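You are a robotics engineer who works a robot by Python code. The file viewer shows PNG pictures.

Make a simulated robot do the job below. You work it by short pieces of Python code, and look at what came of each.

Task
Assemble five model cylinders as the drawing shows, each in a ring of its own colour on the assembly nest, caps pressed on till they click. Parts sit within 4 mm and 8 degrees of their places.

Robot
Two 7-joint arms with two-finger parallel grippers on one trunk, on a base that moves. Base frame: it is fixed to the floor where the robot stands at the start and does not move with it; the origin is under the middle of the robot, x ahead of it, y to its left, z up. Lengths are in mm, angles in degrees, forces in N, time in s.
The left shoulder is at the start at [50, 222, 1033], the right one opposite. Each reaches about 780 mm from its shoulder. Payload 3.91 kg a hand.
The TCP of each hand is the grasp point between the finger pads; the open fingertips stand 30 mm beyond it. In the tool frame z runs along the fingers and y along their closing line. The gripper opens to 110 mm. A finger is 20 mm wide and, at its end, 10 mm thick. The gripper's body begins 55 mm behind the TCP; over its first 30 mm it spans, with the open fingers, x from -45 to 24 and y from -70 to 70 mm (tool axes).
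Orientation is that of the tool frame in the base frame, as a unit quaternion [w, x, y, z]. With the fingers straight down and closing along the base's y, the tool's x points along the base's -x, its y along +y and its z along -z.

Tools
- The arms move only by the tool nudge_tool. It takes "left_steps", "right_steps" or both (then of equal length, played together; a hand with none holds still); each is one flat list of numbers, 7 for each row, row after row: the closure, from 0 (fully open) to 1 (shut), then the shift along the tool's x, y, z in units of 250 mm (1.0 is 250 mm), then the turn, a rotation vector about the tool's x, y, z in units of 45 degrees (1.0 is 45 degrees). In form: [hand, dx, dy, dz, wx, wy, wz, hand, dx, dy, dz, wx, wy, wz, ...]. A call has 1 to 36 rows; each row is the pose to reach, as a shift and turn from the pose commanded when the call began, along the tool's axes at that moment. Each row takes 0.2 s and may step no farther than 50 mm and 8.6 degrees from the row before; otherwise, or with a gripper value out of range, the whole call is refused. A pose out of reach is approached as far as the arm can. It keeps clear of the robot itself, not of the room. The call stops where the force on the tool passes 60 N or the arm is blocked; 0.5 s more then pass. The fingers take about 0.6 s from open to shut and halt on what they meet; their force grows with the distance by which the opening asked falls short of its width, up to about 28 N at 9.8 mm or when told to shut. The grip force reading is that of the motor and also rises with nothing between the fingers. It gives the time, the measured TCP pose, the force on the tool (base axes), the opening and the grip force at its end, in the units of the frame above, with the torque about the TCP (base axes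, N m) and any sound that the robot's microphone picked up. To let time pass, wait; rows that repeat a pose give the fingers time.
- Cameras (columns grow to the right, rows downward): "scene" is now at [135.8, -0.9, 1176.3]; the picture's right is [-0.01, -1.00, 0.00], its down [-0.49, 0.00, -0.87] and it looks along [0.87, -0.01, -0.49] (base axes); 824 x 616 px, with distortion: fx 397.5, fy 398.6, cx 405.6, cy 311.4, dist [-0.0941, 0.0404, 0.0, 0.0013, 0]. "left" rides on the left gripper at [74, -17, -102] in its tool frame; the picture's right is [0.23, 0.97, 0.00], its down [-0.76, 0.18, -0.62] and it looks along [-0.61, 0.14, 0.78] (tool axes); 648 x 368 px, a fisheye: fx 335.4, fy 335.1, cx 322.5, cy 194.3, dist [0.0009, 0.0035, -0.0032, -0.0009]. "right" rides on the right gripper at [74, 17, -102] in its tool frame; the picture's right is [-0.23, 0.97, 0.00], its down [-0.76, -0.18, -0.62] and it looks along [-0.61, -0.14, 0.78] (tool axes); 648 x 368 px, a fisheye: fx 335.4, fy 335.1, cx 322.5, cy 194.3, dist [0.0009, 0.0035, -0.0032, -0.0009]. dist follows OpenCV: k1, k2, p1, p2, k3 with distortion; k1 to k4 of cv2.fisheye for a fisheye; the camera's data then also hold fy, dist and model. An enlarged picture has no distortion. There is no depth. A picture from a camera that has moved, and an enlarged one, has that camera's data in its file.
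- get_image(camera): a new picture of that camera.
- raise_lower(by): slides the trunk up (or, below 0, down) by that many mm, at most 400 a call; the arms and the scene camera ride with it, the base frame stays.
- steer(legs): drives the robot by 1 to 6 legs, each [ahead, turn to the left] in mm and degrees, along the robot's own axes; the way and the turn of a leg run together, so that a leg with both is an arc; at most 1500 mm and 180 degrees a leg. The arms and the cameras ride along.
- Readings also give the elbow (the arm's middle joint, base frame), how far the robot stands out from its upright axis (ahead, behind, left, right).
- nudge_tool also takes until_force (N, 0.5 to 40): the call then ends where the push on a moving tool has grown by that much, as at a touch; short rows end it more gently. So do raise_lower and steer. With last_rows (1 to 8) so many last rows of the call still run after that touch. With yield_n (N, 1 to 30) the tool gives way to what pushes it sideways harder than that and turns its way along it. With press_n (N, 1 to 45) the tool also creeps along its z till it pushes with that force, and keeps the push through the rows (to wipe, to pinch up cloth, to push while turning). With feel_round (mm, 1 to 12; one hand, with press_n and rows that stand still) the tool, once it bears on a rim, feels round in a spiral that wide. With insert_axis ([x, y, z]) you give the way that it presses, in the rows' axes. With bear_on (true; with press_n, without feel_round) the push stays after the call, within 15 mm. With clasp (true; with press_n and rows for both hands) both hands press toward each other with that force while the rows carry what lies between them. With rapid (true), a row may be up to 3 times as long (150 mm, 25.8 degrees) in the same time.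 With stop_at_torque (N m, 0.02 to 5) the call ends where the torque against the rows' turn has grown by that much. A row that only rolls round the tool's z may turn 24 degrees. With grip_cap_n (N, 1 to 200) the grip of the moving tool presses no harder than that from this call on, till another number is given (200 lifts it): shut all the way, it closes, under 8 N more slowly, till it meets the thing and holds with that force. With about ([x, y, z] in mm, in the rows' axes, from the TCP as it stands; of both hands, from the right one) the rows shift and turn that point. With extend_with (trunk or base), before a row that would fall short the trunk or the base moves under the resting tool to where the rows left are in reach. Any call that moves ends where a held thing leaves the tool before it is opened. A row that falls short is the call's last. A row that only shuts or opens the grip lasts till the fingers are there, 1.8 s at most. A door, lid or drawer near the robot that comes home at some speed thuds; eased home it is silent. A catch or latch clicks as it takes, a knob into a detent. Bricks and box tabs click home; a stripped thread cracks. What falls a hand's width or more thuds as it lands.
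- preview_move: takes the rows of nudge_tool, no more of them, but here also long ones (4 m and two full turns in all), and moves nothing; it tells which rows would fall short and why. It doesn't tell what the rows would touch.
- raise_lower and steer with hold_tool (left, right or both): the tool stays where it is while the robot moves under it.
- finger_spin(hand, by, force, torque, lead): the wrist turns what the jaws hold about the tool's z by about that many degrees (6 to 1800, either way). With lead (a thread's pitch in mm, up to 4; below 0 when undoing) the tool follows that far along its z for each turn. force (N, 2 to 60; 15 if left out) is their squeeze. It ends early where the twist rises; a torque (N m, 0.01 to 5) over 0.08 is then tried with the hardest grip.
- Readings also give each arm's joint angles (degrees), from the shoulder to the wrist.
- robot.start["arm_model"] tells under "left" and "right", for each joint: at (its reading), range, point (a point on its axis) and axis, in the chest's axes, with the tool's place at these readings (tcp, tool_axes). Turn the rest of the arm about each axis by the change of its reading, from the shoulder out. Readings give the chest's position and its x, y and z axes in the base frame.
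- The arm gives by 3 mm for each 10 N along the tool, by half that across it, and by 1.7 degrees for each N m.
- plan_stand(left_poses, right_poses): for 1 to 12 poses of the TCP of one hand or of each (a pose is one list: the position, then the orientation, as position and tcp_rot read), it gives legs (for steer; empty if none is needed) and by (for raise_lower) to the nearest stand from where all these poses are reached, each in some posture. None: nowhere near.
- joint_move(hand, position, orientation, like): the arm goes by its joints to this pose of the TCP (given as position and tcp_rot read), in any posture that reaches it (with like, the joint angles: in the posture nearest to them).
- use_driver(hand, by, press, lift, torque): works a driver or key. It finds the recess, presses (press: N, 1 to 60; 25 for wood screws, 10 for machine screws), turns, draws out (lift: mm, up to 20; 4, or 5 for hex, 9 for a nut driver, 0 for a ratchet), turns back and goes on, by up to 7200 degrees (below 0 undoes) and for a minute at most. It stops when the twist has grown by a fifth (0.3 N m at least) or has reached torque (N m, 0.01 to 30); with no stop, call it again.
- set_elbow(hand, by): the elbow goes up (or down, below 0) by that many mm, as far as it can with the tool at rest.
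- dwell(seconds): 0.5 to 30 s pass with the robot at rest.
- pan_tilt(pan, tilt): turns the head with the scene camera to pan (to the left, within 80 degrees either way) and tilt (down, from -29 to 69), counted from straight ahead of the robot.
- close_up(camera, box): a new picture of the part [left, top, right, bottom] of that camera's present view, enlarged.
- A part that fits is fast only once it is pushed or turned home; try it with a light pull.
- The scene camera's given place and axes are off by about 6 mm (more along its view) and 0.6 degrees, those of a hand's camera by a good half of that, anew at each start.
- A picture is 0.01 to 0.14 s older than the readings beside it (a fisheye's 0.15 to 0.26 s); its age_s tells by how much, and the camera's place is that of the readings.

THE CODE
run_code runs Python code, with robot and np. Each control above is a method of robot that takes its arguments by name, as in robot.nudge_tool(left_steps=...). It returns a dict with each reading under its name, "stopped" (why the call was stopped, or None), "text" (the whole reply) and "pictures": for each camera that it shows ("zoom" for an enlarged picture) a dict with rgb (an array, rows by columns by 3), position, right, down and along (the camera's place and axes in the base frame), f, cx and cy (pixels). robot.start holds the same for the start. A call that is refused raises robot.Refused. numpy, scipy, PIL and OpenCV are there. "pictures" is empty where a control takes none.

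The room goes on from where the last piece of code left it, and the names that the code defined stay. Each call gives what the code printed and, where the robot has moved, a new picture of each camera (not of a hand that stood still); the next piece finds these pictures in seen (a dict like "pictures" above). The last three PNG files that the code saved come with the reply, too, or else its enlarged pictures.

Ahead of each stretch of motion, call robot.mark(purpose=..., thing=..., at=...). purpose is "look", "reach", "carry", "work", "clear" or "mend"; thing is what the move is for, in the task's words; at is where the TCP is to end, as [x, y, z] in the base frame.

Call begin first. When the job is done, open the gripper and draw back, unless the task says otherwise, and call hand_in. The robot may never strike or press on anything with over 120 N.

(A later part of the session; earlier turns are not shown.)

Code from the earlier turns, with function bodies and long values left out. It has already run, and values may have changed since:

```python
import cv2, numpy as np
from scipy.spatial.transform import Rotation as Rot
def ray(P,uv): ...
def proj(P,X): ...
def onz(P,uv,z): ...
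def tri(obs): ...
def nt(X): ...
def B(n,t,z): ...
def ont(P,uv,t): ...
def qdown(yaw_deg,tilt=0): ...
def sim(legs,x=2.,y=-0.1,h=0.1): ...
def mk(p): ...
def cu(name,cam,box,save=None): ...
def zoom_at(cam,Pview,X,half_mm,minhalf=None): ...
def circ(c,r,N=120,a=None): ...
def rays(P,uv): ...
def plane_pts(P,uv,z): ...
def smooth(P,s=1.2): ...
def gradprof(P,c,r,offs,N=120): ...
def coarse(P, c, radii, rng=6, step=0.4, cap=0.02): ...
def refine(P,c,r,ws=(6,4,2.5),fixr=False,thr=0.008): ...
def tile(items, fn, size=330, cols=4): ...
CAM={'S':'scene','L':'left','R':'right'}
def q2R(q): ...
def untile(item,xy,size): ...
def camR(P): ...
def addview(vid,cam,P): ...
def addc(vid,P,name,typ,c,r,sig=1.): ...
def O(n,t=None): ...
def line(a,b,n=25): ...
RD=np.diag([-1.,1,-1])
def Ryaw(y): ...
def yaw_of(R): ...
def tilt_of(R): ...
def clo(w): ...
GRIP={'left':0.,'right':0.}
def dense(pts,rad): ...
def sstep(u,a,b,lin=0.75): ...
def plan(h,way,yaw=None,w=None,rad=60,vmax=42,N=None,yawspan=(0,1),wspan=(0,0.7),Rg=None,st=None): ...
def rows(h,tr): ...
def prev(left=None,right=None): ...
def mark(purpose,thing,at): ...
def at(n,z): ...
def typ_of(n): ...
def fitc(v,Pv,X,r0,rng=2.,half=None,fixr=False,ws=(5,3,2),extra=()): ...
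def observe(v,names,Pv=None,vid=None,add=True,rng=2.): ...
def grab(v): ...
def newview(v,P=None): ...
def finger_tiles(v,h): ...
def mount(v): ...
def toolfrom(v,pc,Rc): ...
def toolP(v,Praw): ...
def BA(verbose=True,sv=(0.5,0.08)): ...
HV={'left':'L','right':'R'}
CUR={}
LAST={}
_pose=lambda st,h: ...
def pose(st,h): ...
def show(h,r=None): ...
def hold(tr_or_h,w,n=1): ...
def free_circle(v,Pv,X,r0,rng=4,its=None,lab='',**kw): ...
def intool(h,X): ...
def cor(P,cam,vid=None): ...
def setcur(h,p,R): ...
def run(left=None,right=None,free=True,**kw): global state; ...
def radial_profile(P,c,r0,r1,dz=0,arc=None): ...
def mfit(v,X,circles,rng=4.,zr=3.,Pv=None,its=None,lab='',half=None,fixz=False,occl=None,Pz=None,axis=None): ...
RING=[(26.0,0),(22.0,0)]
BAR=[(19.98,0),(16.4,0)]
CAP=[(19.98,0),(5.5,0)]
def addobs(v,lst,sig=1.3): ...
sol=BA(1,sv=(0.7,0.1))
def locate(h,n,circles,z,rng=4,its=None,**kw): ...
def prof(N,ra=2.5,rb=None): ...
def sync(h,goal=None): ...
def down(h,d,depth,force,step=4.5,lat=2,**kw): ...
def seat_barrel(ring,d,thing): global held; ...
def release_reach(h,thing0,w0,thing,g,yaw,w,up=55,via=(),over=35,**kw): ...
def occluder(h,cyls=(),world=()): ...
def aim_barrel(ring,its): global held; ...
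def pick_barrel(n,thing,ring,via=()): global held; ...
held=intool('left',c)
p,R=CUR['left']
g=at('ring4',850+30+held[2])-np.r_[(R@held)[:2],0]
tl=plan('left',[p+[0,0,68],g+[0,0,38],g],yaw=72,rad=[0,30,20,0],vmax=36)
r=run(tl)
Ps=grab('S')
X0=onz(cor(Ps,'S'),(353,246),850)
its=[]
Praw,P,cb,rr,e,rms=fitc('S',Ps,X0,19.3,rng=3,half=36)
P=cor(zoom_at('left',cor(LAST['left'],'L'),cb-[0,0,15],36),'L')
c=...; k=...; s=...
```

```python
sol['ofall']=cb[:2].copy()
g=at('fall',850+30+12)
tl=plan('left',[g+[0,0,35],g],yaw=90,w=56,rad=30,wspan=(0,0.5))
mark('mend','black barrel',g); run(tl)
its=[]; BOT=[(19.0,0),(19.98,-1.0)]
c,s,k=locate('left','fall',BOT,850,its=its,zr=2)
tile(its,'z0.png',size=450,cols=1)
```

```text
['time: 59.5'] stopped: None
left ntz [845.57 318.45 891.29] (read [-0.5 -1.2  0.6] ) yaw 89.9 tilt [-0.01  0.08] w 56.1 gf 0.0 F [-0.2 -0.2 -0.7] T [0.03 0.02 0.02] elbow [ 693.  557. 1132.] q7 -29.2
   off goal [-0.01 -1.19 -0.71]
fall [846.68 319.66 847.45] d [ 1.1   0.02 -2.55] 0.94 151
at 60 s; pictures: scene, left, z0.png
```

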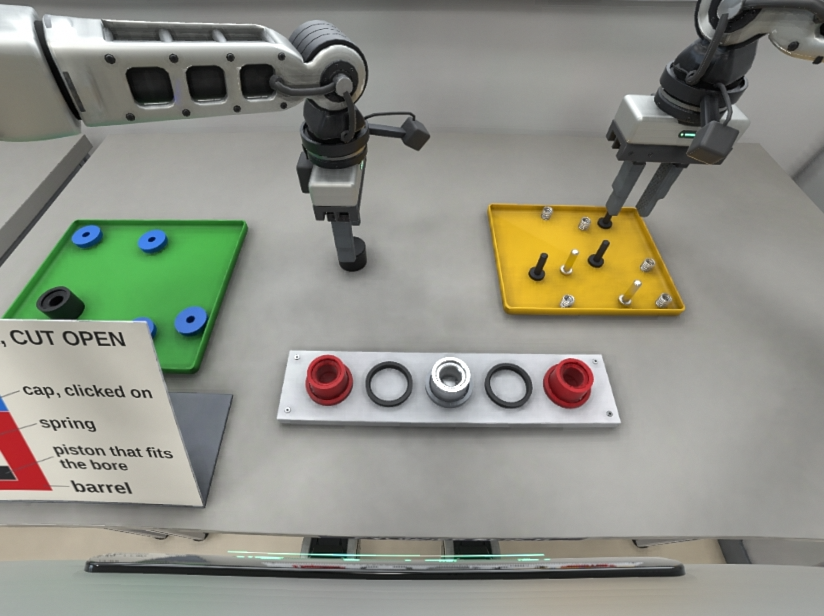

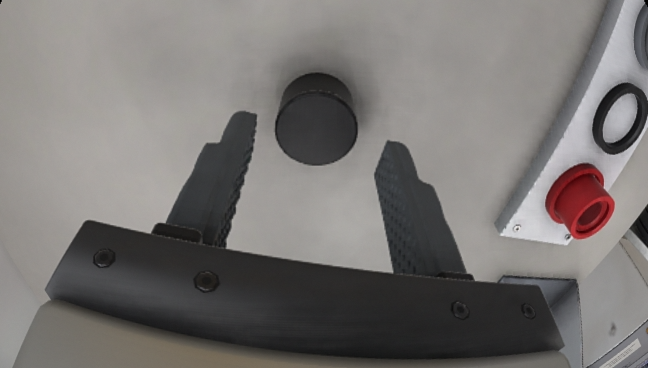

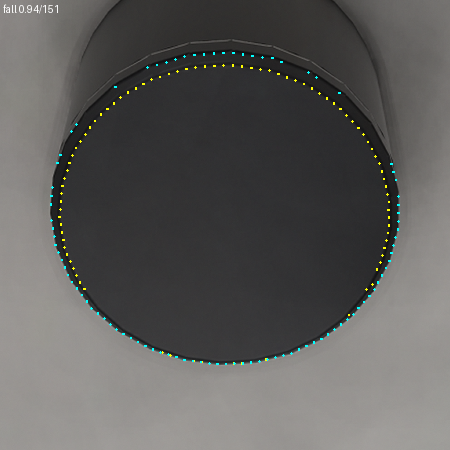

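```python
p,R=CUR['left']; g=np.r_[c[:2],859]
tl=plan('left',[np.r_[g[:2],p[2]-10],g],vmax=16,rad=6)
mark('mend','black barrel',g); run(tl+hold(tl,0))
def inhand(h,guess,circles,its=None,**kw):
    p,R=CUR[h]; c,s,k=mfit(HV[h],p+R@np.array(guess,float),circles,its=its,lab='held',**kw); o=intool(h,c); print('held',o,s,k); return o
its=[];held=inhand('left',[0,0,9],BOT,its,rng=2,zr=2)
f0=robot.dwell(seconds=0.5)['left_contact_force']
run(plan('left',[CUR['left'][0]+[0,0,14]],vmax=8))
for i in range(2):
    state=robot.dwell(seconds=1.0); sync('left'); print(state['left_grip_width'],state['left_finger_force'],np.array(state['left_contact_force']),f0); held=inhand('left',held,BOT,its,rng=2,zr=2)
tile(its,'z0.png',size=400,cols=3)
def Rb(x,y,z): return np.stack([B(*x),B(*y),B(*z)],1)
RLh=Rb((0,0,1),(-1,0,0),(0,-1,0)); RRh=Rb((-1,0,0),(0,0,1),(0,1,0))
HC=B(800,255,960)
gl=HC-RLh@(held+[0,0,15]); gr=HC-RRh@np.array([0,0,30+15+14])
tl=plan('left',[CUR['left'][0]+[0,0,50],gl],Rg=RLh,rad=50,yawspan=(0.08,1))
tr=plan('right',[gr-B(0,70,-10),gr],Rg=RRh,w=58,rad=60,N=len(tl),yawspan=(0,0.95))
print(len(tl),nt(gl),nt(gr)); prev(tl,tr)
```

```text
['time: 61.5'] stopped: None
left ntz [846.24 320.15 858.73] (read [-0.1  0.1 -0.4] ) yaw 90.0 tilt [-0.01  0.1 ] w 38.0 gf 27.7 F [-0.3 -0.1 -0.7] T [-0.04 -0.01 -0.01] elbow [ 691.  553. 1117.] q7 -29.3
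   off goal [-0.43  0.49 -0.27]
held [ 0.54 -0.07  8.96] 0.91 150
['time: 62.9'] stopped: None
left ntz [846.2  320.98 873.65] (read [-0.1 -0.3 -0.2] ) yaw 90.1 tilt [0.01 0.12] w 38.0 gf 28.1 F [-0.4 -0.5 -0.1] T [-0.01  0.02  0.  ] elbow [ 692.  556. 1124.] q7 -29.2
   off goal [-0.05  0.83  0.92]
38.0 27.9 [ 0.4 -0.7 -0.3] [-0.5, 0.2, 0.5]
held [-0.18  0.09  9.72] 0.87 159
38.0 27.7 [-0.6  0.   0.9] [-0.5, 0.2, 0.5]
held [ 0.48 -0.09  9.1 ] 0.85 149
19 [799.91 279.1  959.52] [800. 196. 960.]
every row is in reach
at 65 s; pictures: scene, left, z0.png
```

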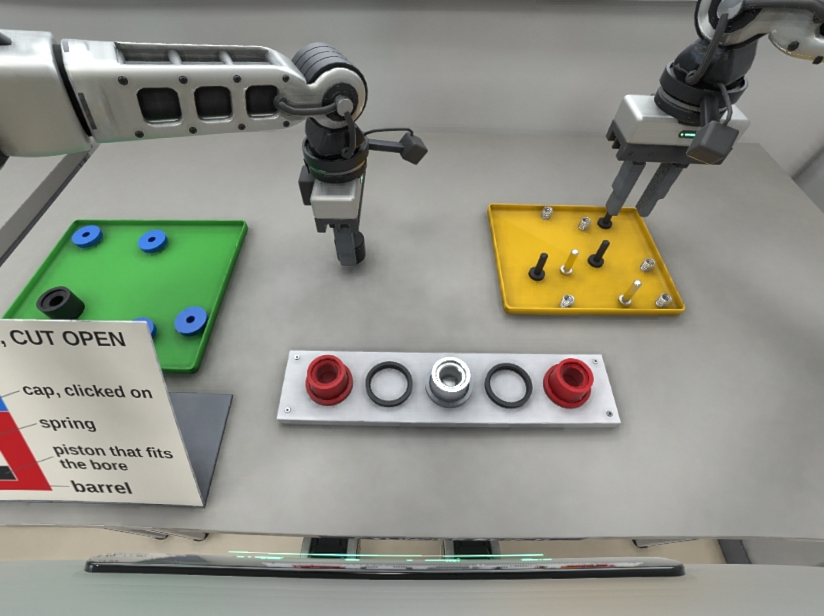

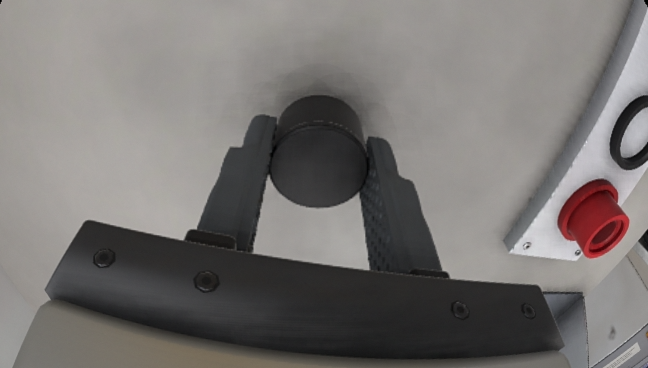

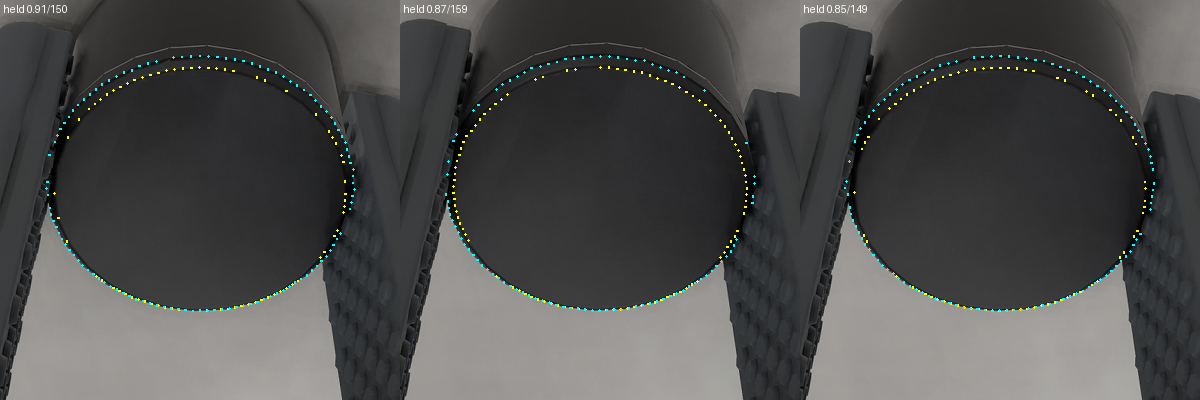

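```python
_,pl,Rl=tl[9];_,pr,Rr=tr[9]
t1=plan('left',[CUR['left'][0]+[0,0,45],pl],Rg=Rl,rad=45,yawspan=(0.08,1))
t2=plan('right',[pr],Rg=Rr,w=58,N=len(t1))
print(len(t1),nt(pl),nt(pr),nt(Rl[:,2]))
mark('mend','black barrel',gl); r=run(t1,t2)
print(r['left_joint angles'],r['right_joint angles'])
```

```text
14 [825.17 301.86 938.5 ] [806.21 115.76 966.11] [ 0.   -0.84 -0.55]
['time: 67.8'] stopped: None
left ntz [825.11 302.87 938.12] (read [-0.1 -1.2  0.3] ) yaw 90.2 tilt [  0.02 -48.03] w 38.0 gf 28.1 F [ 0.9  0.7 -0.3] T [ 0.    0.05 -0.04] elbow [ 617.  661. 1055.] q7 -60.7
   off goal [-0.06  1.01 -0.39]
right ntz [807.24 114.53 965.87] (read [-0.3 -0.6  0. ] ) yaw -0.0 tilt [ 0.01 51.1 ] w 58.3 gf 0.1 F [-0.3  0.6 -0.7] T [ 0.03 -0.01 -0.03] elbow [ 574. -225. 1086.] q7 -165.7
   off goal [ 1.03 -1.23 -0.24]
[66.5, 43.6, -75.8, 93.5, -59.8, 51.0, -60.7] [69.4, 59.4, -79.8, 98.7, -41.2, 52.2, -165.7]
at 68 s; pictures: scene, right, left
```

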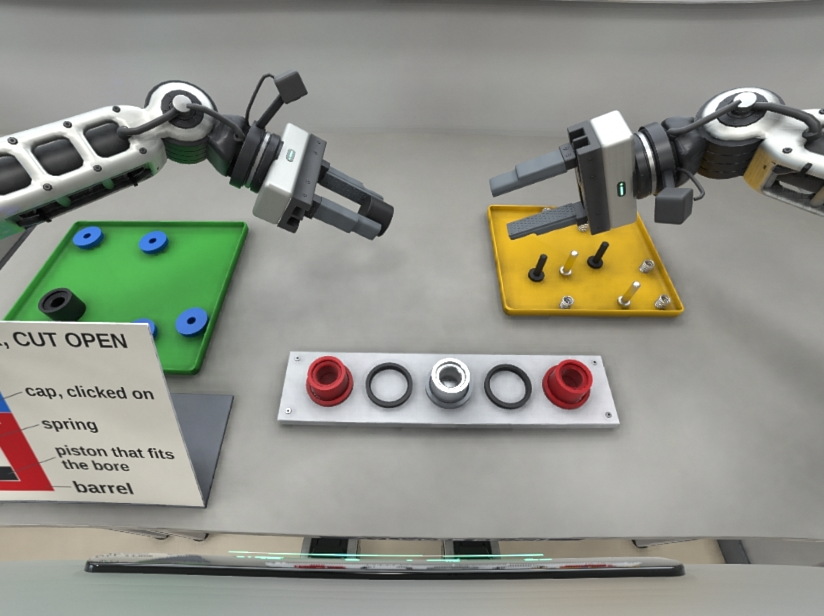

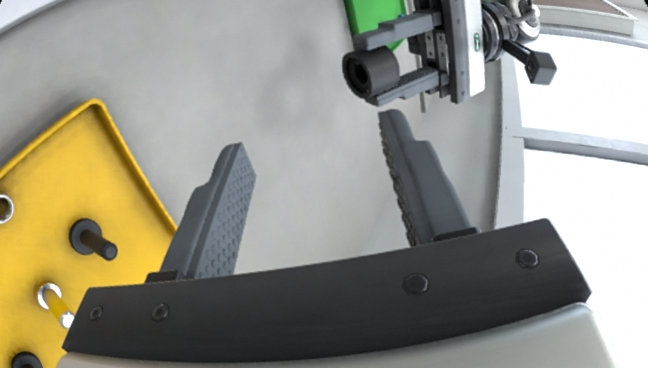

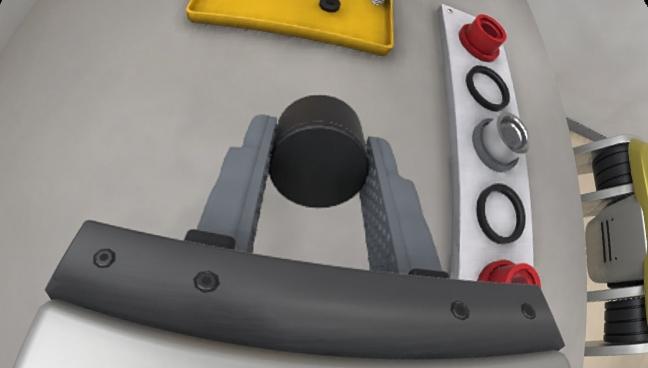

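```python
mark('mend','black barrel',CUR['left'][0])
state=robot.set_elbow(hand='left',by=100); print(state['stopped']); sync('left'); show('left'); print(state['left_joint angles'])
a=np.radians(15)
zl=(0,-np.cos(a),-np.sin(a)); RLh=Rb((0,-np.sin(a),np.cos(a)),(-1,0,0),zl)
RRh=Rb((-1,0,0),(0,-np.sin(a),np.cos(a)),(0,np.cos(a),np.sin(a)))@Rot.from_euler('z',15,degrees=True).as_matrix()
HC=B(805,262,1020)
gl=HC-RLh@(held+[0,0,15]); gr=HC-RRh@np.array([0,0,30+15+14])
tr=plan('right',[gr-RRh[:,2]*35,gr],Rg=RRh,w=58,rad=30,yawspan=(0,0.95))
tl=plan('left',[gl],Rg=RLh,N=len(tr)-2)
print(len(tr),nt(gl),nt(gr)); prev(tl,tr)
```

```text
None
left ntz [824.81 302.99 937.87] (read [ 0.3 -1.5  0.3] ) yaw 89.9 tilt [ -0.31 -48.07] w 38.0 gf 27.4 F [-0.4  0.9 -0.5] T [-0.   -0.01  0.02] elbow [ 642.  652. 1155.] q7 -84.9
[96.5, 41.1, -117.1, 93.8, -21.0, 36.8, -84.9]
11 [ 804.91  285.4  1025.77] [ 805.    205.01 1004.73]
every row is in reach
at 69 s; pictures: scene
```

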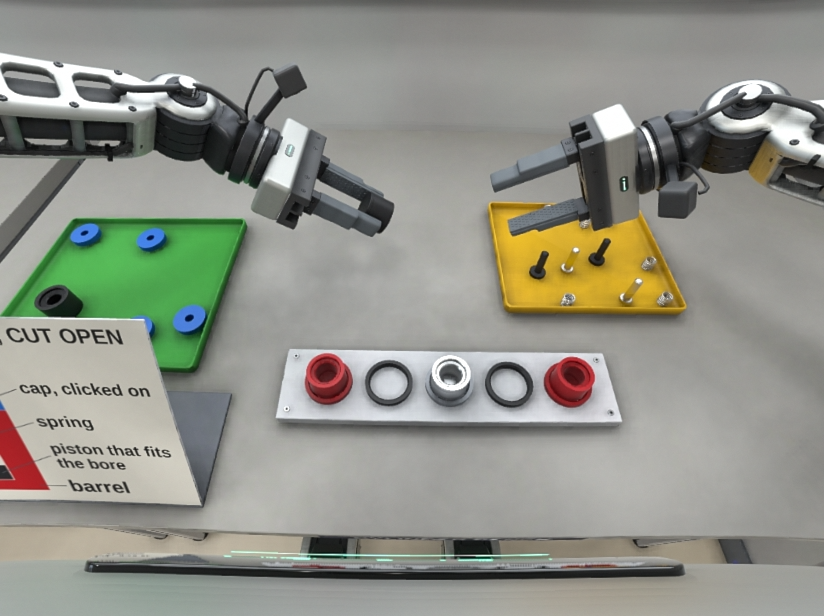

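```python
mark('mend','black barrel',gr); r=run(tl,tr); print(r['left_joint angles'],r['right_joint angles'])
state=robot.dwell(seconds=0.5); sync('left'); sync('right')
def toolview(h,P):
    """picture in a frame fixed to the tool, with the tool's z pointing down"""
    p,R=CUR[h]; M=RD@R.T; Q=dict(P); Q['position']=M@(P['position']-p)
    for k in ('right','down','along'): Q[k]=M@P[k]
    return Q
def fit_tool(h,Xt,circles,its=None,lab='',occl=None,rng=4,**kw):
    v=HV[h];p,R=CUR[h]; rmax=max(r_ for r_,_ in circles)
    P=cor(zoom_at(CAM[v],cor(LAST[h],v),p+R@Xt,rmax+rng+5,minhalf=25),v)
    c,s,k=mfit(v,RD@Xt,circles,Pz=toolview(h,P),its=its,lab=lab,rng=rng,**kw); return RD@c,s,k
p,R=CUR['left']; Xo=p+R@(held+[0,0,30]); Xt=intool('right',Xo); print('predicted',Xt)
its=[];ct,s,k=fit_tool('right',Xt,BAR,its,'open end',rng=5); print(ct,s,k)
print('axis of left in right tool',CUR['right'][1].T@R[:,2])
tile(its,'z0.png',size=500,cols=1)
```

```text
['time: 71.9'] stopped: None
left ntz [ 804.89  283.9  1026.83] (read [-0.6 -0.7 -0.3] ) yaw 90.0 tilt [  0.02 -55.34] w 38.0 gf 28.1 F [-0.2  0.8  0.1] T [-0.02  0.01  0.01] elbow [ 616.  678. 1139.] q7 -90.2
   off goal [-0.02 -1.5   1.06]
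right ntz [ 804.04  205.01 1004.93] (read [ 0.  -1.   0.7] ) yaw 4.1 tilt [-0.14 55.34] w 58.3 gf 0.0 F [-0.1 -0.1  0.1] T [0.02 0.   0.  ] elbow [ 563. -139.  938.] q7 -169.3
   off goal [-0.96  0.    0.2 ]
[90.8, 48.3, -102.8, 101.3, -10.9, 36.6, -90.2] [34.0, 36.1, -43.6, 92.8, -27.4, 53.3, -169.3]
predicted [-0.84  1.41 42.86]
[-0.02  0.72 44.28] 0.9 230
axis of left in right tool [ 0. -0. -1.]
at 72 s; pictures: scene, right, left, z0.png
```

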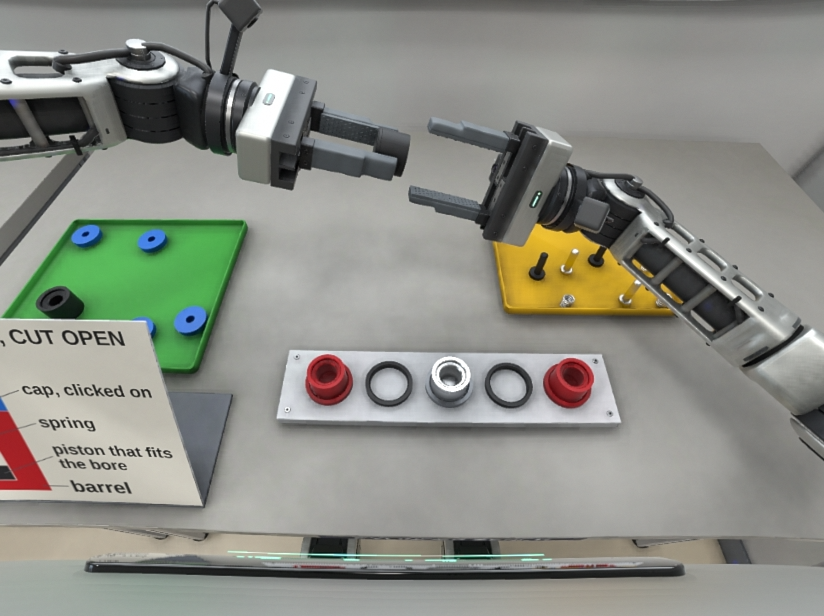

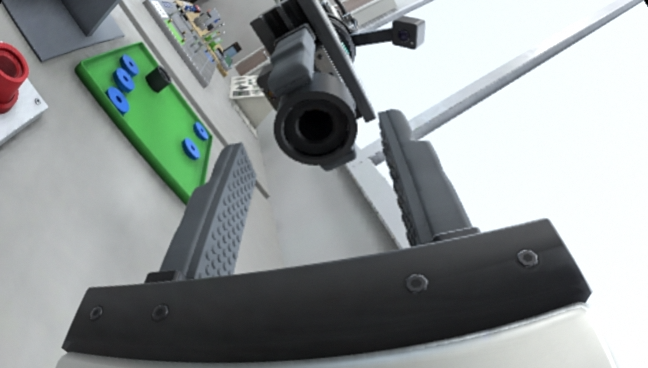

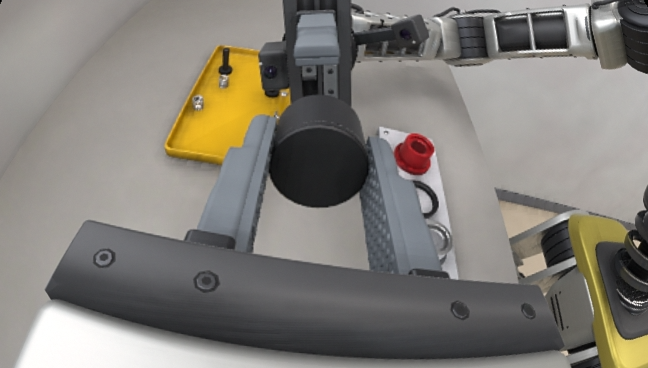

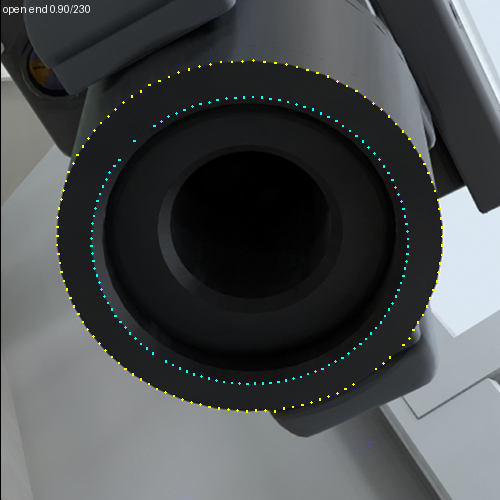

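```python
p,R=CUR['right']; g=p+R@(ct-[0,0,13])
tr=plan('right',[g],vmax=12); 
mark('mend','black barrel',g); r=run(right=tr+hold(tr,0)); show('left'); print(r['right_joint angles'])
```

```text
['time: 74.1'] stopped: None
right ntz [ 805.02  235.16 1013.63] (read [ 0.2 -1.7  0.4] ) yaw 4.2 tilt [-0.24 55.35] w 39.0 gf 27.7 F [-0.4  0.2  0.1] T [-0.   -0.01  0.02] elbow [ 568. -112.  918.] q7 -162.0
   off goal [ 0.89  0.08 -0.01]
left ntz [ 804.95  284.03 1026.76] (read [-0.6 -0.7 -0.3] ) yaw 90.0 tilt [  0.01 -55.34] w 38.0 gf 27.7 F [-0.2 -0.4  0.5] T [-0.02  0.01 -0.03] elbow [ 616.  678. 1139.] q7 -90.2
[32.1, 29.1, -38.8, 93.6, -38.0, 51.9, -162.0]
at 74 s; pictures: scene, right
```

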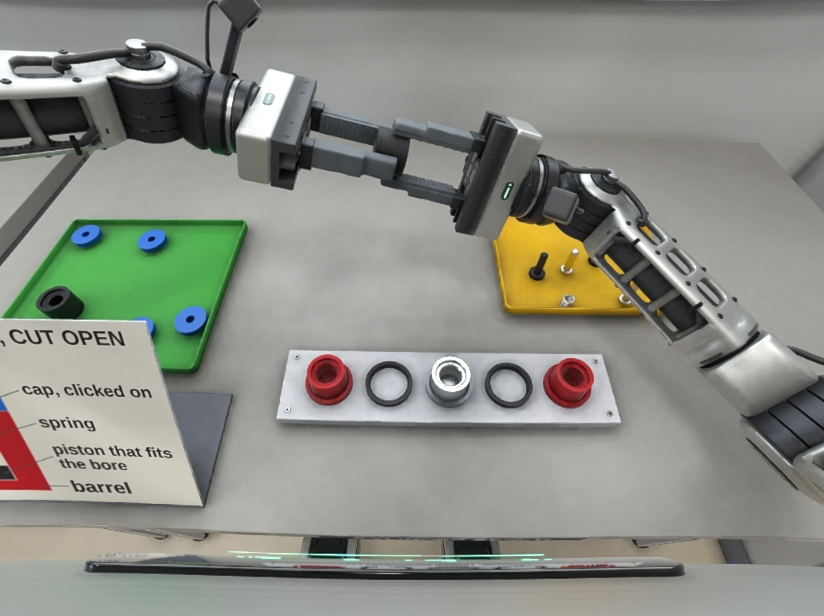

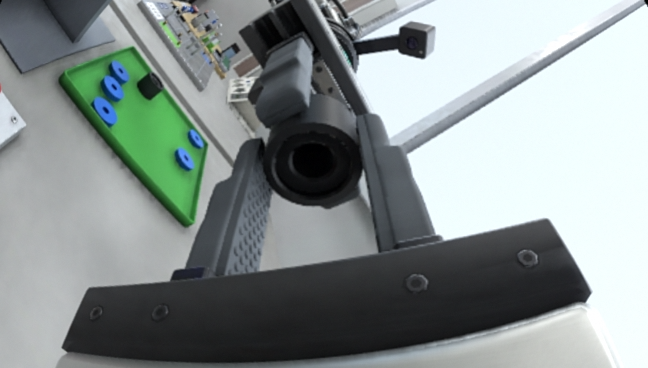

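```python
mark('mend','black barrel',CUR['left'][0]); run(hold('left',56))
sync('right'); its=[]; hr,s,k=fit_tool('right',np.array([0,0,13.]),BAR,its,'held',rng=3); print(hr,s,k)
pl,Rl=CUR['left'];pr,Rr=CUR['right']
gl=at('blkB',sol['zbar'][0]+30+14)+B(0,-1.5,0)
tl=plan('left',[pl-Rl[:,2]*60,B(800,520,1010),gl+[0,0,50],gl],yaw=90,w=54,rad=[0,30,100,30,0],yawspan=(0.08,0.7))
gr=at('ring4',851+30+hr[2])-np.r_[(Ryaw(0)@hr)[:2],0]
tr=plan('right',[pr-Rr[:,2]*25,gr+[0,0,55],gr],yaw=0,rad=[0,20,35,0],yawspan=(0.05,0.85))
print(len(tl),len(tr))
n=max(len(tl),len(tr))
tl=plan('left',[pl-Rl[:,2]*60,B(800,520,1010),gl+[0,0,50],gl],yaw=90,w=54,rad=[0,30,100,30,0],yawspan=(0.08,0.7),N=n)
tr=plan('right',[pr-Rr[:,2]*25,gr+[0,0,55],gr],yaw=0,rad=[0,20,35,0],yawspan=(0.05,0.85),N=n)
for (c1,p1,R1),(c2,p2,R2) in zip(tl,tr): print(nt(p1).round(),nt(p1-190*R1[:,2]).round(),'|',nt(p2).round(),nt(p2-190*R2[:,2]).round(),nt(p2+43*R2[:,2]).round())
prev(tl,tr)
```

```text
['time: 74.7'] stopped: None
left ntz [ 805.09  283.99 1026.78] (read [-0.6 -0.7 -0.3] ) yaw 89.9 tilt [ -0.02 -55.34] w 55.4 gf 0.1 F [-0.8 -0.3  0.5] T [-0.01  0.01 -0.01] elbow [ 616.  678. 1139.] q7 -90.2
   off goal [ 0.14 -0.05  0.01]
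[-0.06 -0.04 12.69] 0.72 192
22 24
[ 805.  291. 1029.] [ 805.  475. 1078.] | [ 805.  231. 1012.] [806.  48. 963.] [ 805.  273. 1024.]
[ 805.  311. 1034.] [ 805.  494. 1083.] | [ 804.  221. 1009.] [805.  37. 963.] [ 804.  263. 1020.]
[ 805.  335. 1039.] [ 805.  516. 1097.] | [ 799.  210. 1005.] [802.  22. 977.] [ 798.  252. 1012.]
[ 805.  360. 1039.] [ 805.  534. 1115.] | [ 789.  202. 1001.] [795.  12. 993.] [ 788.  245. 1003.]
[ 804.  384. 1035.] [ 804.  549. 1129.] | [778. 196. 997.] [ 786.    7. 1011.] [776. 239. 993.]
[ 803.  408. 1030.] [ 803.  562. 1143.] | [767. 190. 992.] [ 777.    4. 1030.] [765. 232. 984.]
[ 802.  433. 1026.] [ 803.  571. 1156.] | [756. 184. 988.] [ 767.    5. 1049.] [754. 225. 975.]
[ 801.  457. 1021.] [ 801.  578. 1167.] | [745. 178. 984.] [ 757.    8. 1068.] [742. 217. 965.]
[ 799.  481. 1016.] [ 799.  583. 1176.] | [734. 172. 980.] [ 747.   15. 1086.] [731. 208. 956.]
[ 796.  505. 1010.] [ 796.  587. 1181.] | [723. 167. 976.] [ 736.   25. 1102.] [720. 199. 947.]
[ 793.  528. 1004.] [ 793.  589. 1184.] | [712. 161. 971.] [ 724.   37. 1116.] [709. 188. 939.]
[788. 552. 997.] [ 788.  592. 1182.] | [701. 155. 967.] [ 712.   51. 1126.] [699. 178. 931.]
[783. 575. 990.] [ 783.  596. 1178.] | [690. 149. 963.] [ 699.   67. 1134.] [688. 167. 924.]
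[777. 598. 982.] [ 777.  601. 1172.] | [679. 143. 959.] [ 686.   82. 1139.] [678. 156. 918.]
[770. 620. 974.] [ 770.  620. 1164.] | [669. 137. 953.] [ 674.   98. 1138.] [668. 146. 911.]
[763. 642. 966.] [ 763.  642. 1156.] | [661. 133. 944.] [ 663.  113. 1133.] [660. 137. 901.]
[757. 665. 957.] [ 757.  665. 1147.] | [655. 130. 932.] [ 655.  128. 1122.] [655. 130. 889.]
[751. 683. 945.] [ 751.  683. 1135.] | [653. 129. 920.] [ 653.  129. 1110.] [653. 129. 877.]
[749. 691. 928.] [ 749.  691. 1118.] | [653. 128. 910.] [ 653.  128. 1100.] [653. 128. 867.]
[749. 692. 914.] [ 749.  692. 1104.] | [653. 128. 903.] [ 653.  128. 1093.] [653. 128. 860.]
[749. 692. 905.] [ 749.  692. 1095.] | [653. 128. 898.] [ 653.  128. 1088.] [653. 128. 855.]
[749. 692. 900.] [ 749.  692. 1090.] | [653. 128. 895.] [ 653.  128. 1085.] [653. 128. 852.]
[749. 692. 898.] [ 749.  692. 1088.] | [653. 128. 894.] [ 653.  128. 1084.] [653. 128. 851.]
[749. 692. 898.] [ 749.  692. 1088.] | [653. 128. 894.] [ 653.  128. 1084.] [653. 128. 851.]
every row is in reach
at 75 s; pictures: scene, left, 280_zoom.png
```

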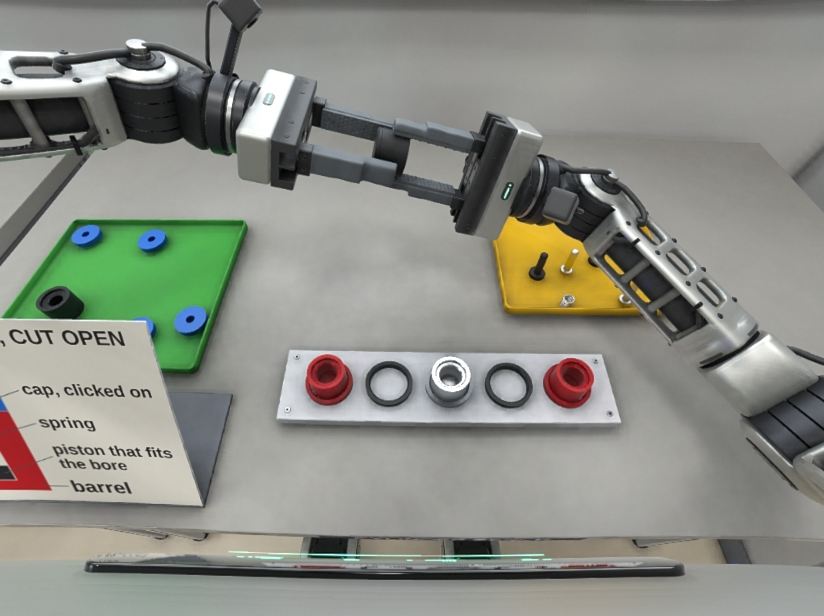

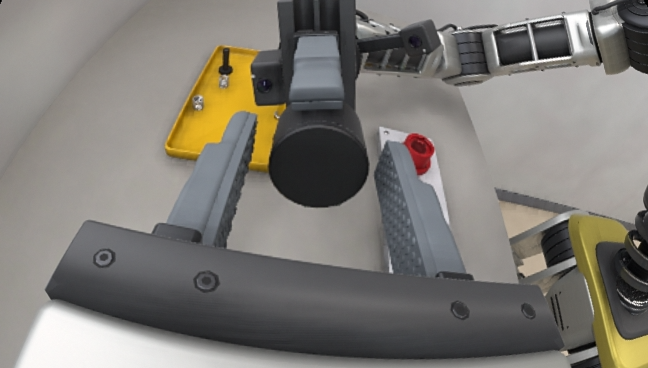

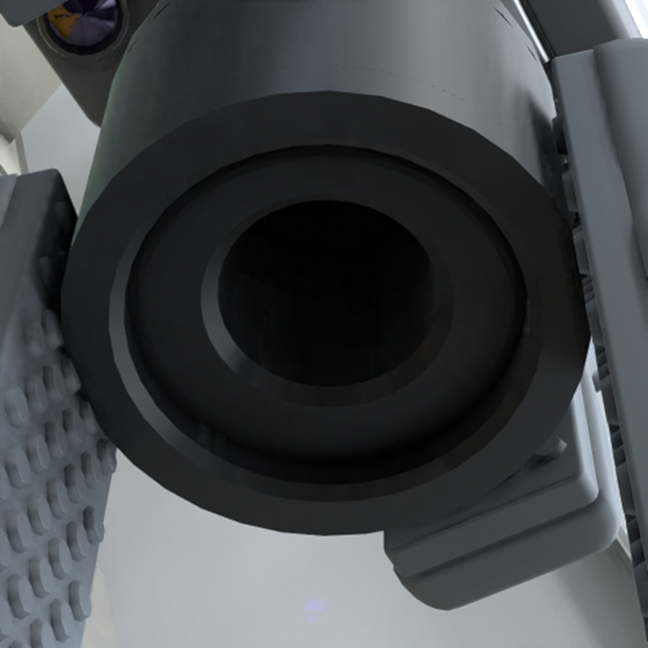

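```python
mark('carry','black barrel',gr); r=run(tl,tr); print(r['left_joint angles'],r['right_joint angles'])
assert not r['stopped']
state=robot.dwell(seconds=0.5); sync('left'); sync('right')
HELD={'right':hr}
def aim_barrel(h,ring,its):
    hd=HELD[h]=inhand(h,HELD[h],BAR,its,rng=1.5,zr=1); p,R=CUR[h]
    cr,s,k=locate(h,ring,RING,sol['zring'][0]-0.5,rng=4,zr=2,its=its,occl=occluder(h,[(hd[0],hd[1],20,hd[2],hd[2]+30)]))
    d=cr-(p+R@(hd+[0,0,30])); print('move',nt(d)); return d,s,k
its=[]; d,s,k=aim_barrel('right','ring4',its)
tile(its,'z0.png',size=450,cols=2)
```

```text
['time: 79.7'] stopped: None
left ntz [747.58 691.14 896.24] (read [ 0.1 -0.3  1.1] ) yaw 90.0 tilt [-0.13 -0.07] w 54.6 gf 0.0 F [ 0.5  0.5 -0.4] T [0.01 0.02 0.01] elbow [ 475.  756. 1156.] q7 -72.5
   off goal [-0.94 -0.48 -1.4 ]
right ntz [651.7  128.96 894.46] (read [-0.3 -0.3 -0.4] ) yaw -0.1 tilt [-0.05  0.04] w 38.9 gf 28.1 F [-0.9 -0.   0.4] T [-0.02 -0.    0.01] elbow [ 639. -159. 1057.] q7 -89.2
   off goal [-0.99  0.52  0.77]
[111.5, 79.0, -124.7, 98.7, -87.9, 76.1, -72.5] [68.8, 41.7, -81.6, 133.6, -105.5, 96.4, -89.2]
held [-0.01 -0.04 12.82] 0.88 216
ring4 [652.76 127.86 841.04] d [ 0.01 -0.54  0.37] 0.91 110
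move [  1.21  -1.2  -10.69]
at 80 s; pictures: scene, right, left, z0.png
```

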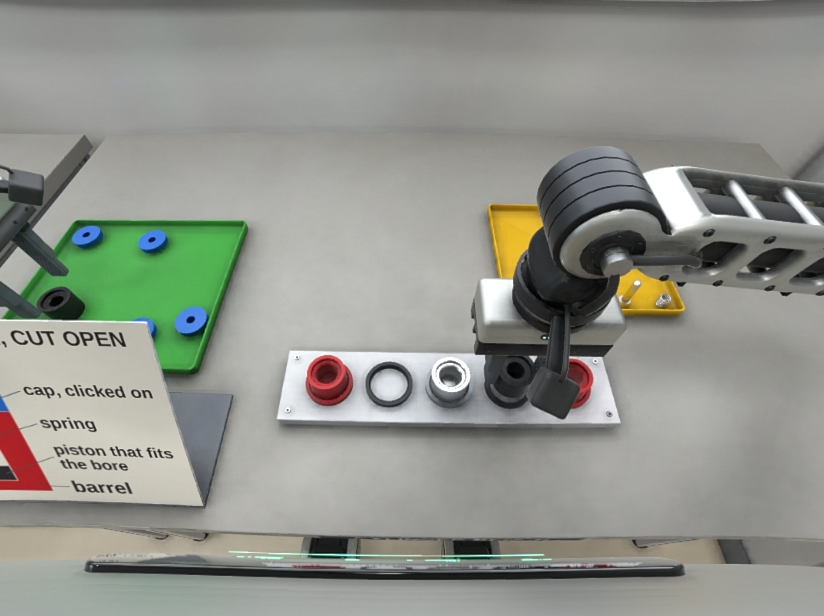

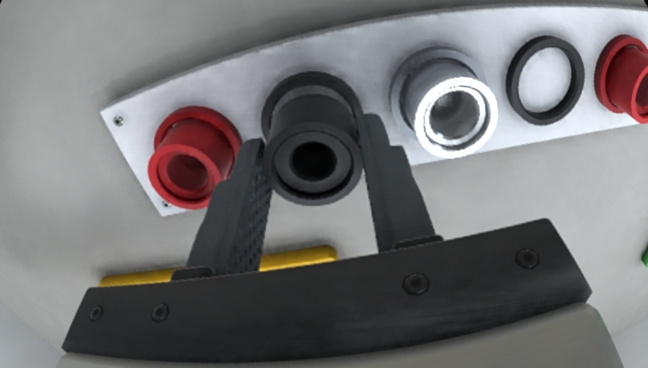

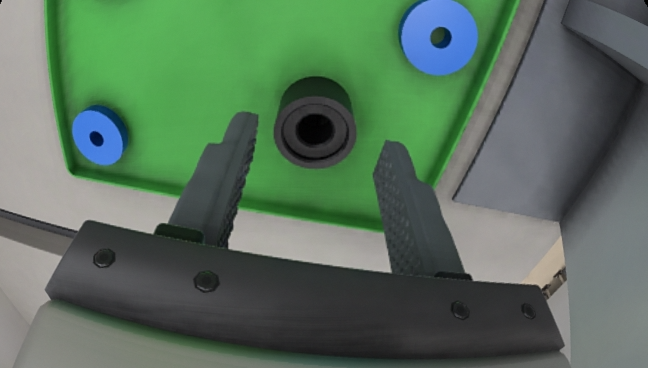

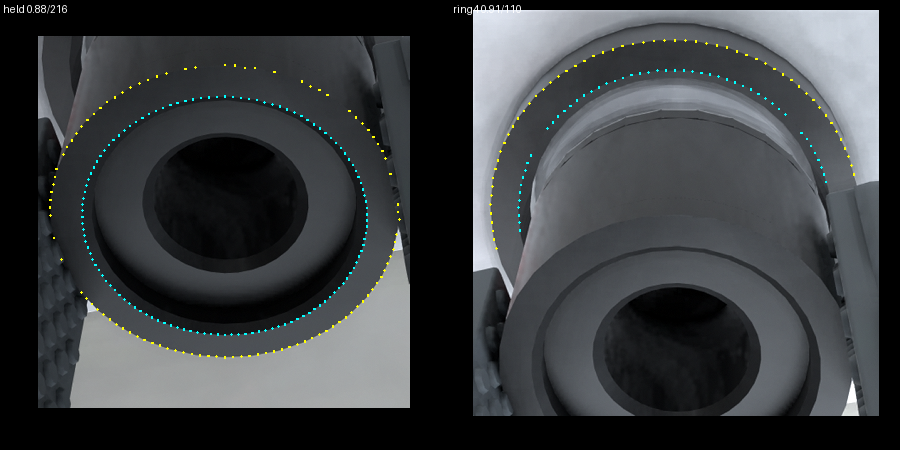

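```python
def seat_barrel(h,ring,d,thing):
    mark('carry',thing,CUR[h][0]+d+[0,0,-8])
    down(h,d,-d[2]+8+5,11)
    its=[];hd=HELD[h]=inhand(h,HELD[h],BAR,its,rng=1.5,zr=2); p,R=CUR[h]; top=p+R@hd
    print('barrel top',nt(top),'from ring',nt(top-at(ring,863))); return top,its
top,its=seat_barrel('right','ring4',d,'black barrel')
```

```text
['time: 82.1', "stopped in row 6 (right hand): the force on the tool changed by as much as was asked; the commanded pose now lies on the row's line, as far along as the tool got"] stopped: stopped in row 6 (right hand): the force on the tool changed by as much as was asked; the commanded pose now lies on the row's line, as far along as the tool got
right ntz [651.82 128.71 877.01] (read [ 0.1 -0.7 -0.3] ) yaw -0.2 tilt [0.02 0.08] w 38.9 gf 27.6 F [0.1 0.3 1.6] T [-0.01  0.02 -0.01] elbow [ 634. -160. 1049.] q7 -90.3
   off goal [-1.    0.87  6.14]
held [ 0.1   0.02 12.58] 0.87 220
barrel top [651.73 128.75 864.42] from ring [-1.02  0.35  1.42]
at 82 s; pictures: scene, right, 294_zoom.png
```

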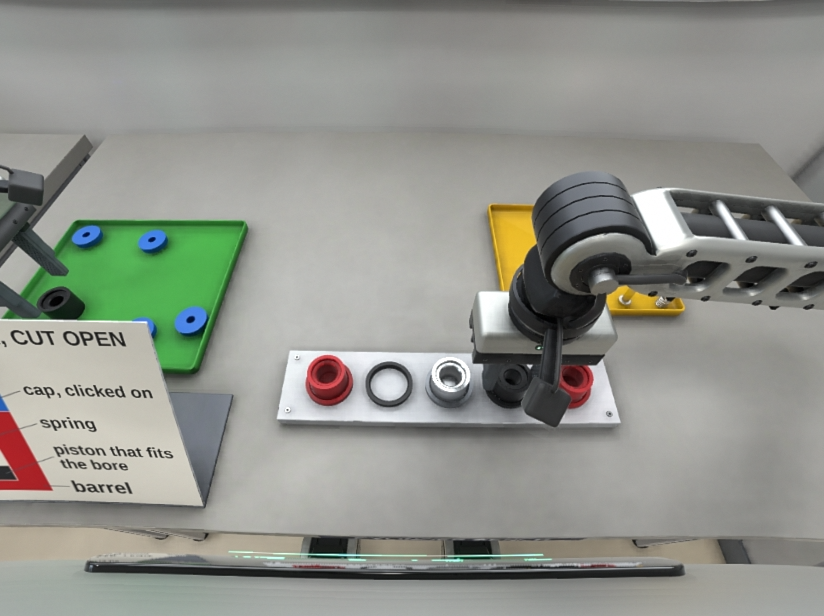

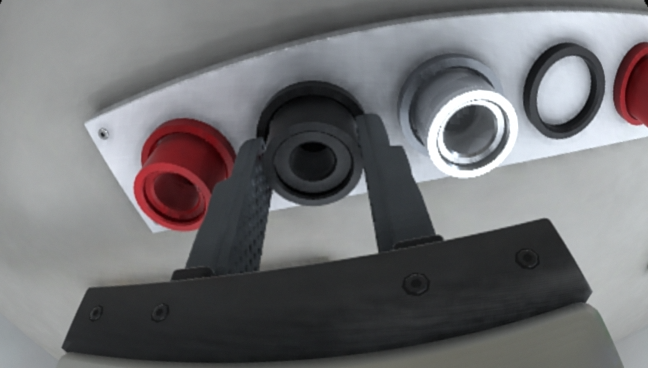

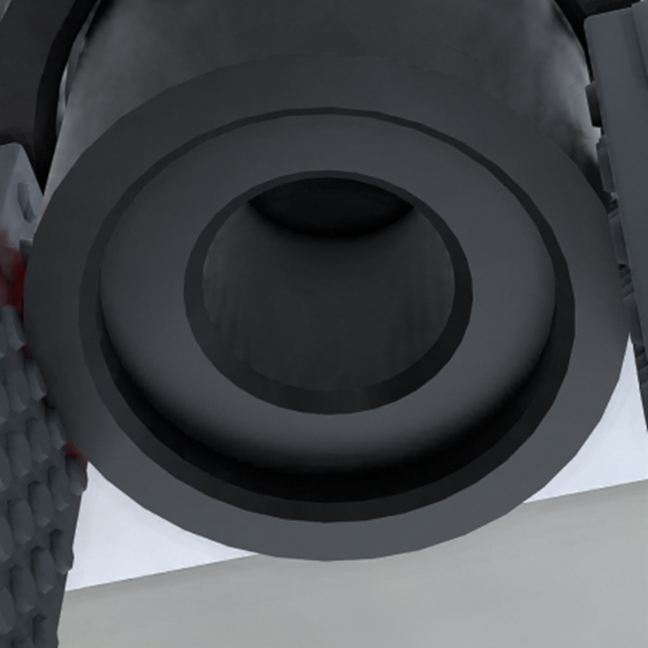

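```python
for n in ['ring3','ring5']: c,s,k=locate('right',n,BAR,863.5,rng=3,occl=occluder('right'))
assert abs(c[2]-top[2])<1.5
release_reach('right','black barrel',50,'black piston',at('pb1',866+30+10),0,26,up=52,over=22)
its=[]; c,s,k=locate('left','blkB',BAR,sol['zbar'][0],its=its)
for n in ['cap3']: locate('left',n,CAP,sol['zcap'][0],its=its)
Pz=cor(zoom_at('left',cor(LAST['left'],'L'),B(685,635,835),40),'L')
its.append((Pz,B(685,635,835),40,[proj(Pz,line(B(668,600,835),B(668,670,835)))],'rim'))
tile(its,'z0.png',size=450,cols=3)
```

```text
ring3 [651.71 194.85 864.4 ] d [-0.91  0.51  0.9 ] 1.0 241
ring5 [652.64  62.51 864.37] d [-0.3   0.04  0.87] 0.94 162
['time: 82.7'] stopped: None
right ntz [651.75 128.69 876.94] (read [ 0.1 -0.7 -0.3] ) yaw -0.2 tilt [-0.02  0.1 ] w 50.2 gf 0.0 F [-0.1 -0.4 -0.8] T [-0.04  0.    0.03] elbow [ 631. -159. 1050.] q7 -90.3
   off goal [-0.07 -0.02 -0.07]
['time: 84.9'] stopped: None
right ntz [823.47  63.38 905.98] (read [-0.8 -1.5  0.2] ) yaw -0.1 tilt [0.02 0.16] w 26.1 gf 0.1 F [ 0.3  0.7 -0.5] T [ 0.    0.   -0.03] elbow [ 640. -161. 1081.] q7 -125.3
   off goal [ 0.37 -1.19 -0.02]
blkB [748.79 693.18 853.3 ] d [ 0.28  0.06 -0.34] 1.0 240
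cap3 [699.34 634.28 835.38] d [ 0.23 -0.42  0.47] 0.98 184
at 85 s; pictures: scene, right, z0.png
```

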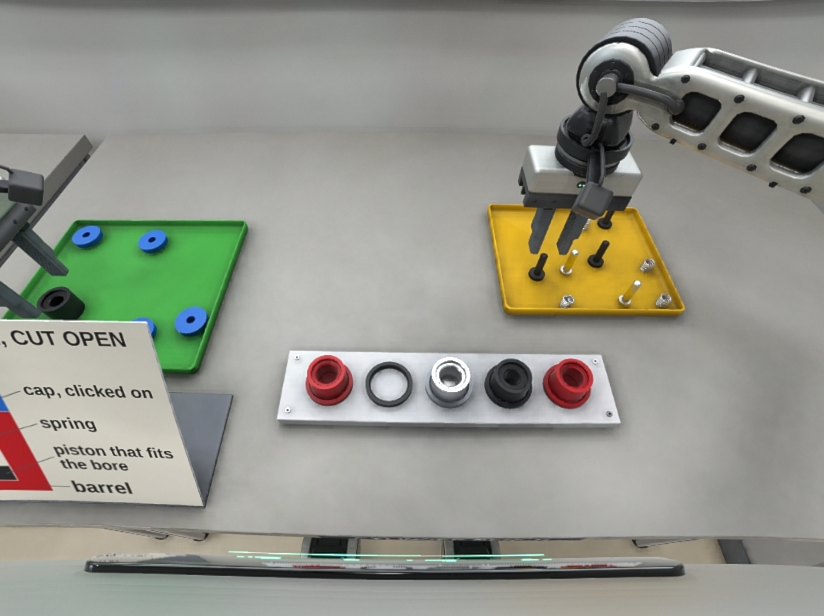

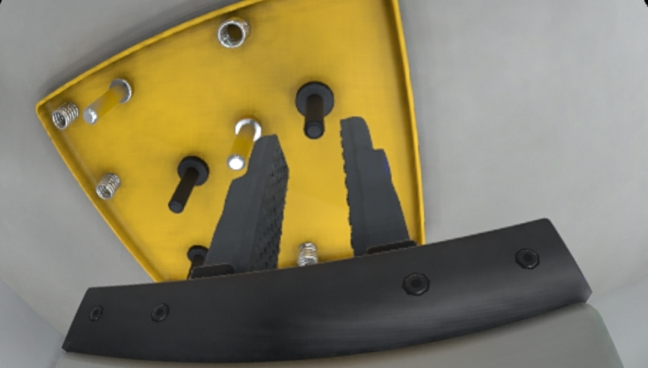

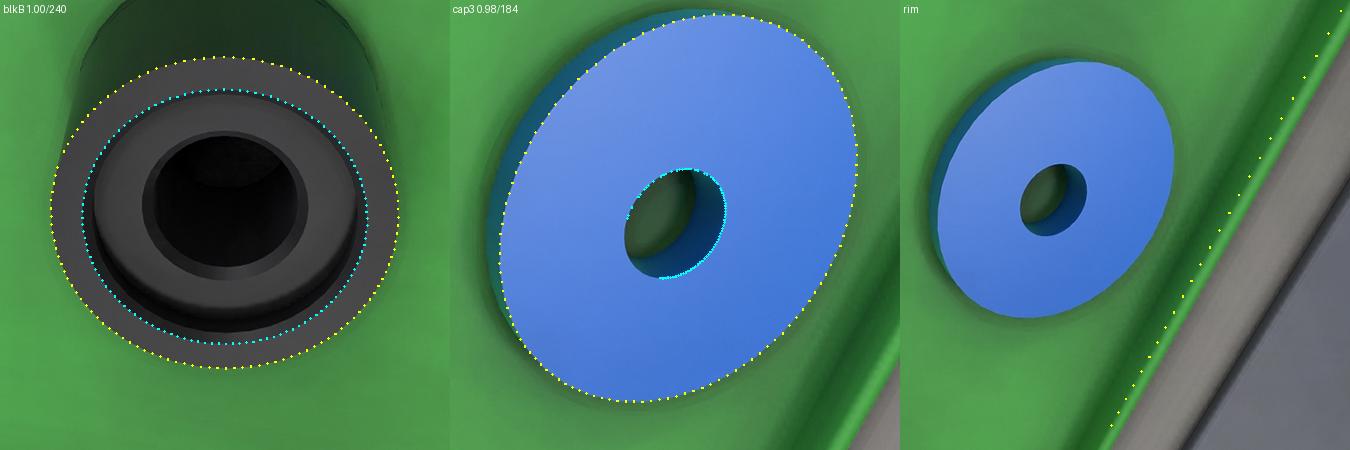

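```python
c,s,k=locate('left','blkB',BAR,sol['zbar'][0])
g=np.r_[c[:2],c[2]+12]; p,R=CUR['left']
tl=plan('left',[np.r_[g[:2],p[2]-10],g],vmax=16,rad=6)
mark('reach','black barrel',g); run(tl+hold(tl,0))
its=[]; hd=HELD['left']=inhand('left',[0,0,12],BAR,its,rng=3)
p,R=CUR['left']; zc_=851+30+hd[2]; g=at('ring2',zc_)-np.r_[(Ryaw(90)@hd)[:2],0]
tl=plan('left',[np.r_[p[:2],zc_],B(765,480,zc_),B(745,262,zc_),g],yaw=90,rad=[0,18,80,60,0],vmax=38)
mark('carry','black barrel',g); r=run(tl)
assert not r['stopped']
def settle(h):
    global state
    state=robot.dwell(seconds=0.5); sync(h)
settle('left'); d,s,k=aim_barrel('left','ring2',its)
tile(its,'z0.png',size=450,cols=3)
```

```text
blkB [748.79 693.18 853.31] d [ 0.28  0.06 -0.33] 1.0 240
['time: 86.4'] stopped: None
left ntz [748.06 693.27 866.14] (read [ 0.4  0.1 -0.7] ) yaw 90.0 tilt [-0.28 -0.15] w 38.9 gf 28.0 F [-0.  -0.4 -0.7] T [-0.    0.02 -0.02] elbow [ 481.  752. 1152.] q7 -72.8
   off goal [-0.73  0.09  0.83]
held [-0.37  0.04 12.85] 0.94 227
['time: 90.4'] stopped: None
left ntz [652.88 260.6  893.08] (read [-0.4 -0.4 -0.9] ) yaw 90.0 tilt [0.08 0.03] w 38.7 gf 28.0 F [-0.2 -0.5 -0.1] T [-0.02 -0.02  0.  ] elbow [ 697.  526. 1182.] q7 13.4
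   off goal [ 0.42  0.5  -0.77]
held [-0.24 -0.06 12.63] 0.79 208
ring2 [652.5  260.66 841.01] d [0.08 0.19 0.34] 0.89 114
move [-0.44 -0.19 -9.58]
at 91 s; pictures: scene, left, z0.png
```

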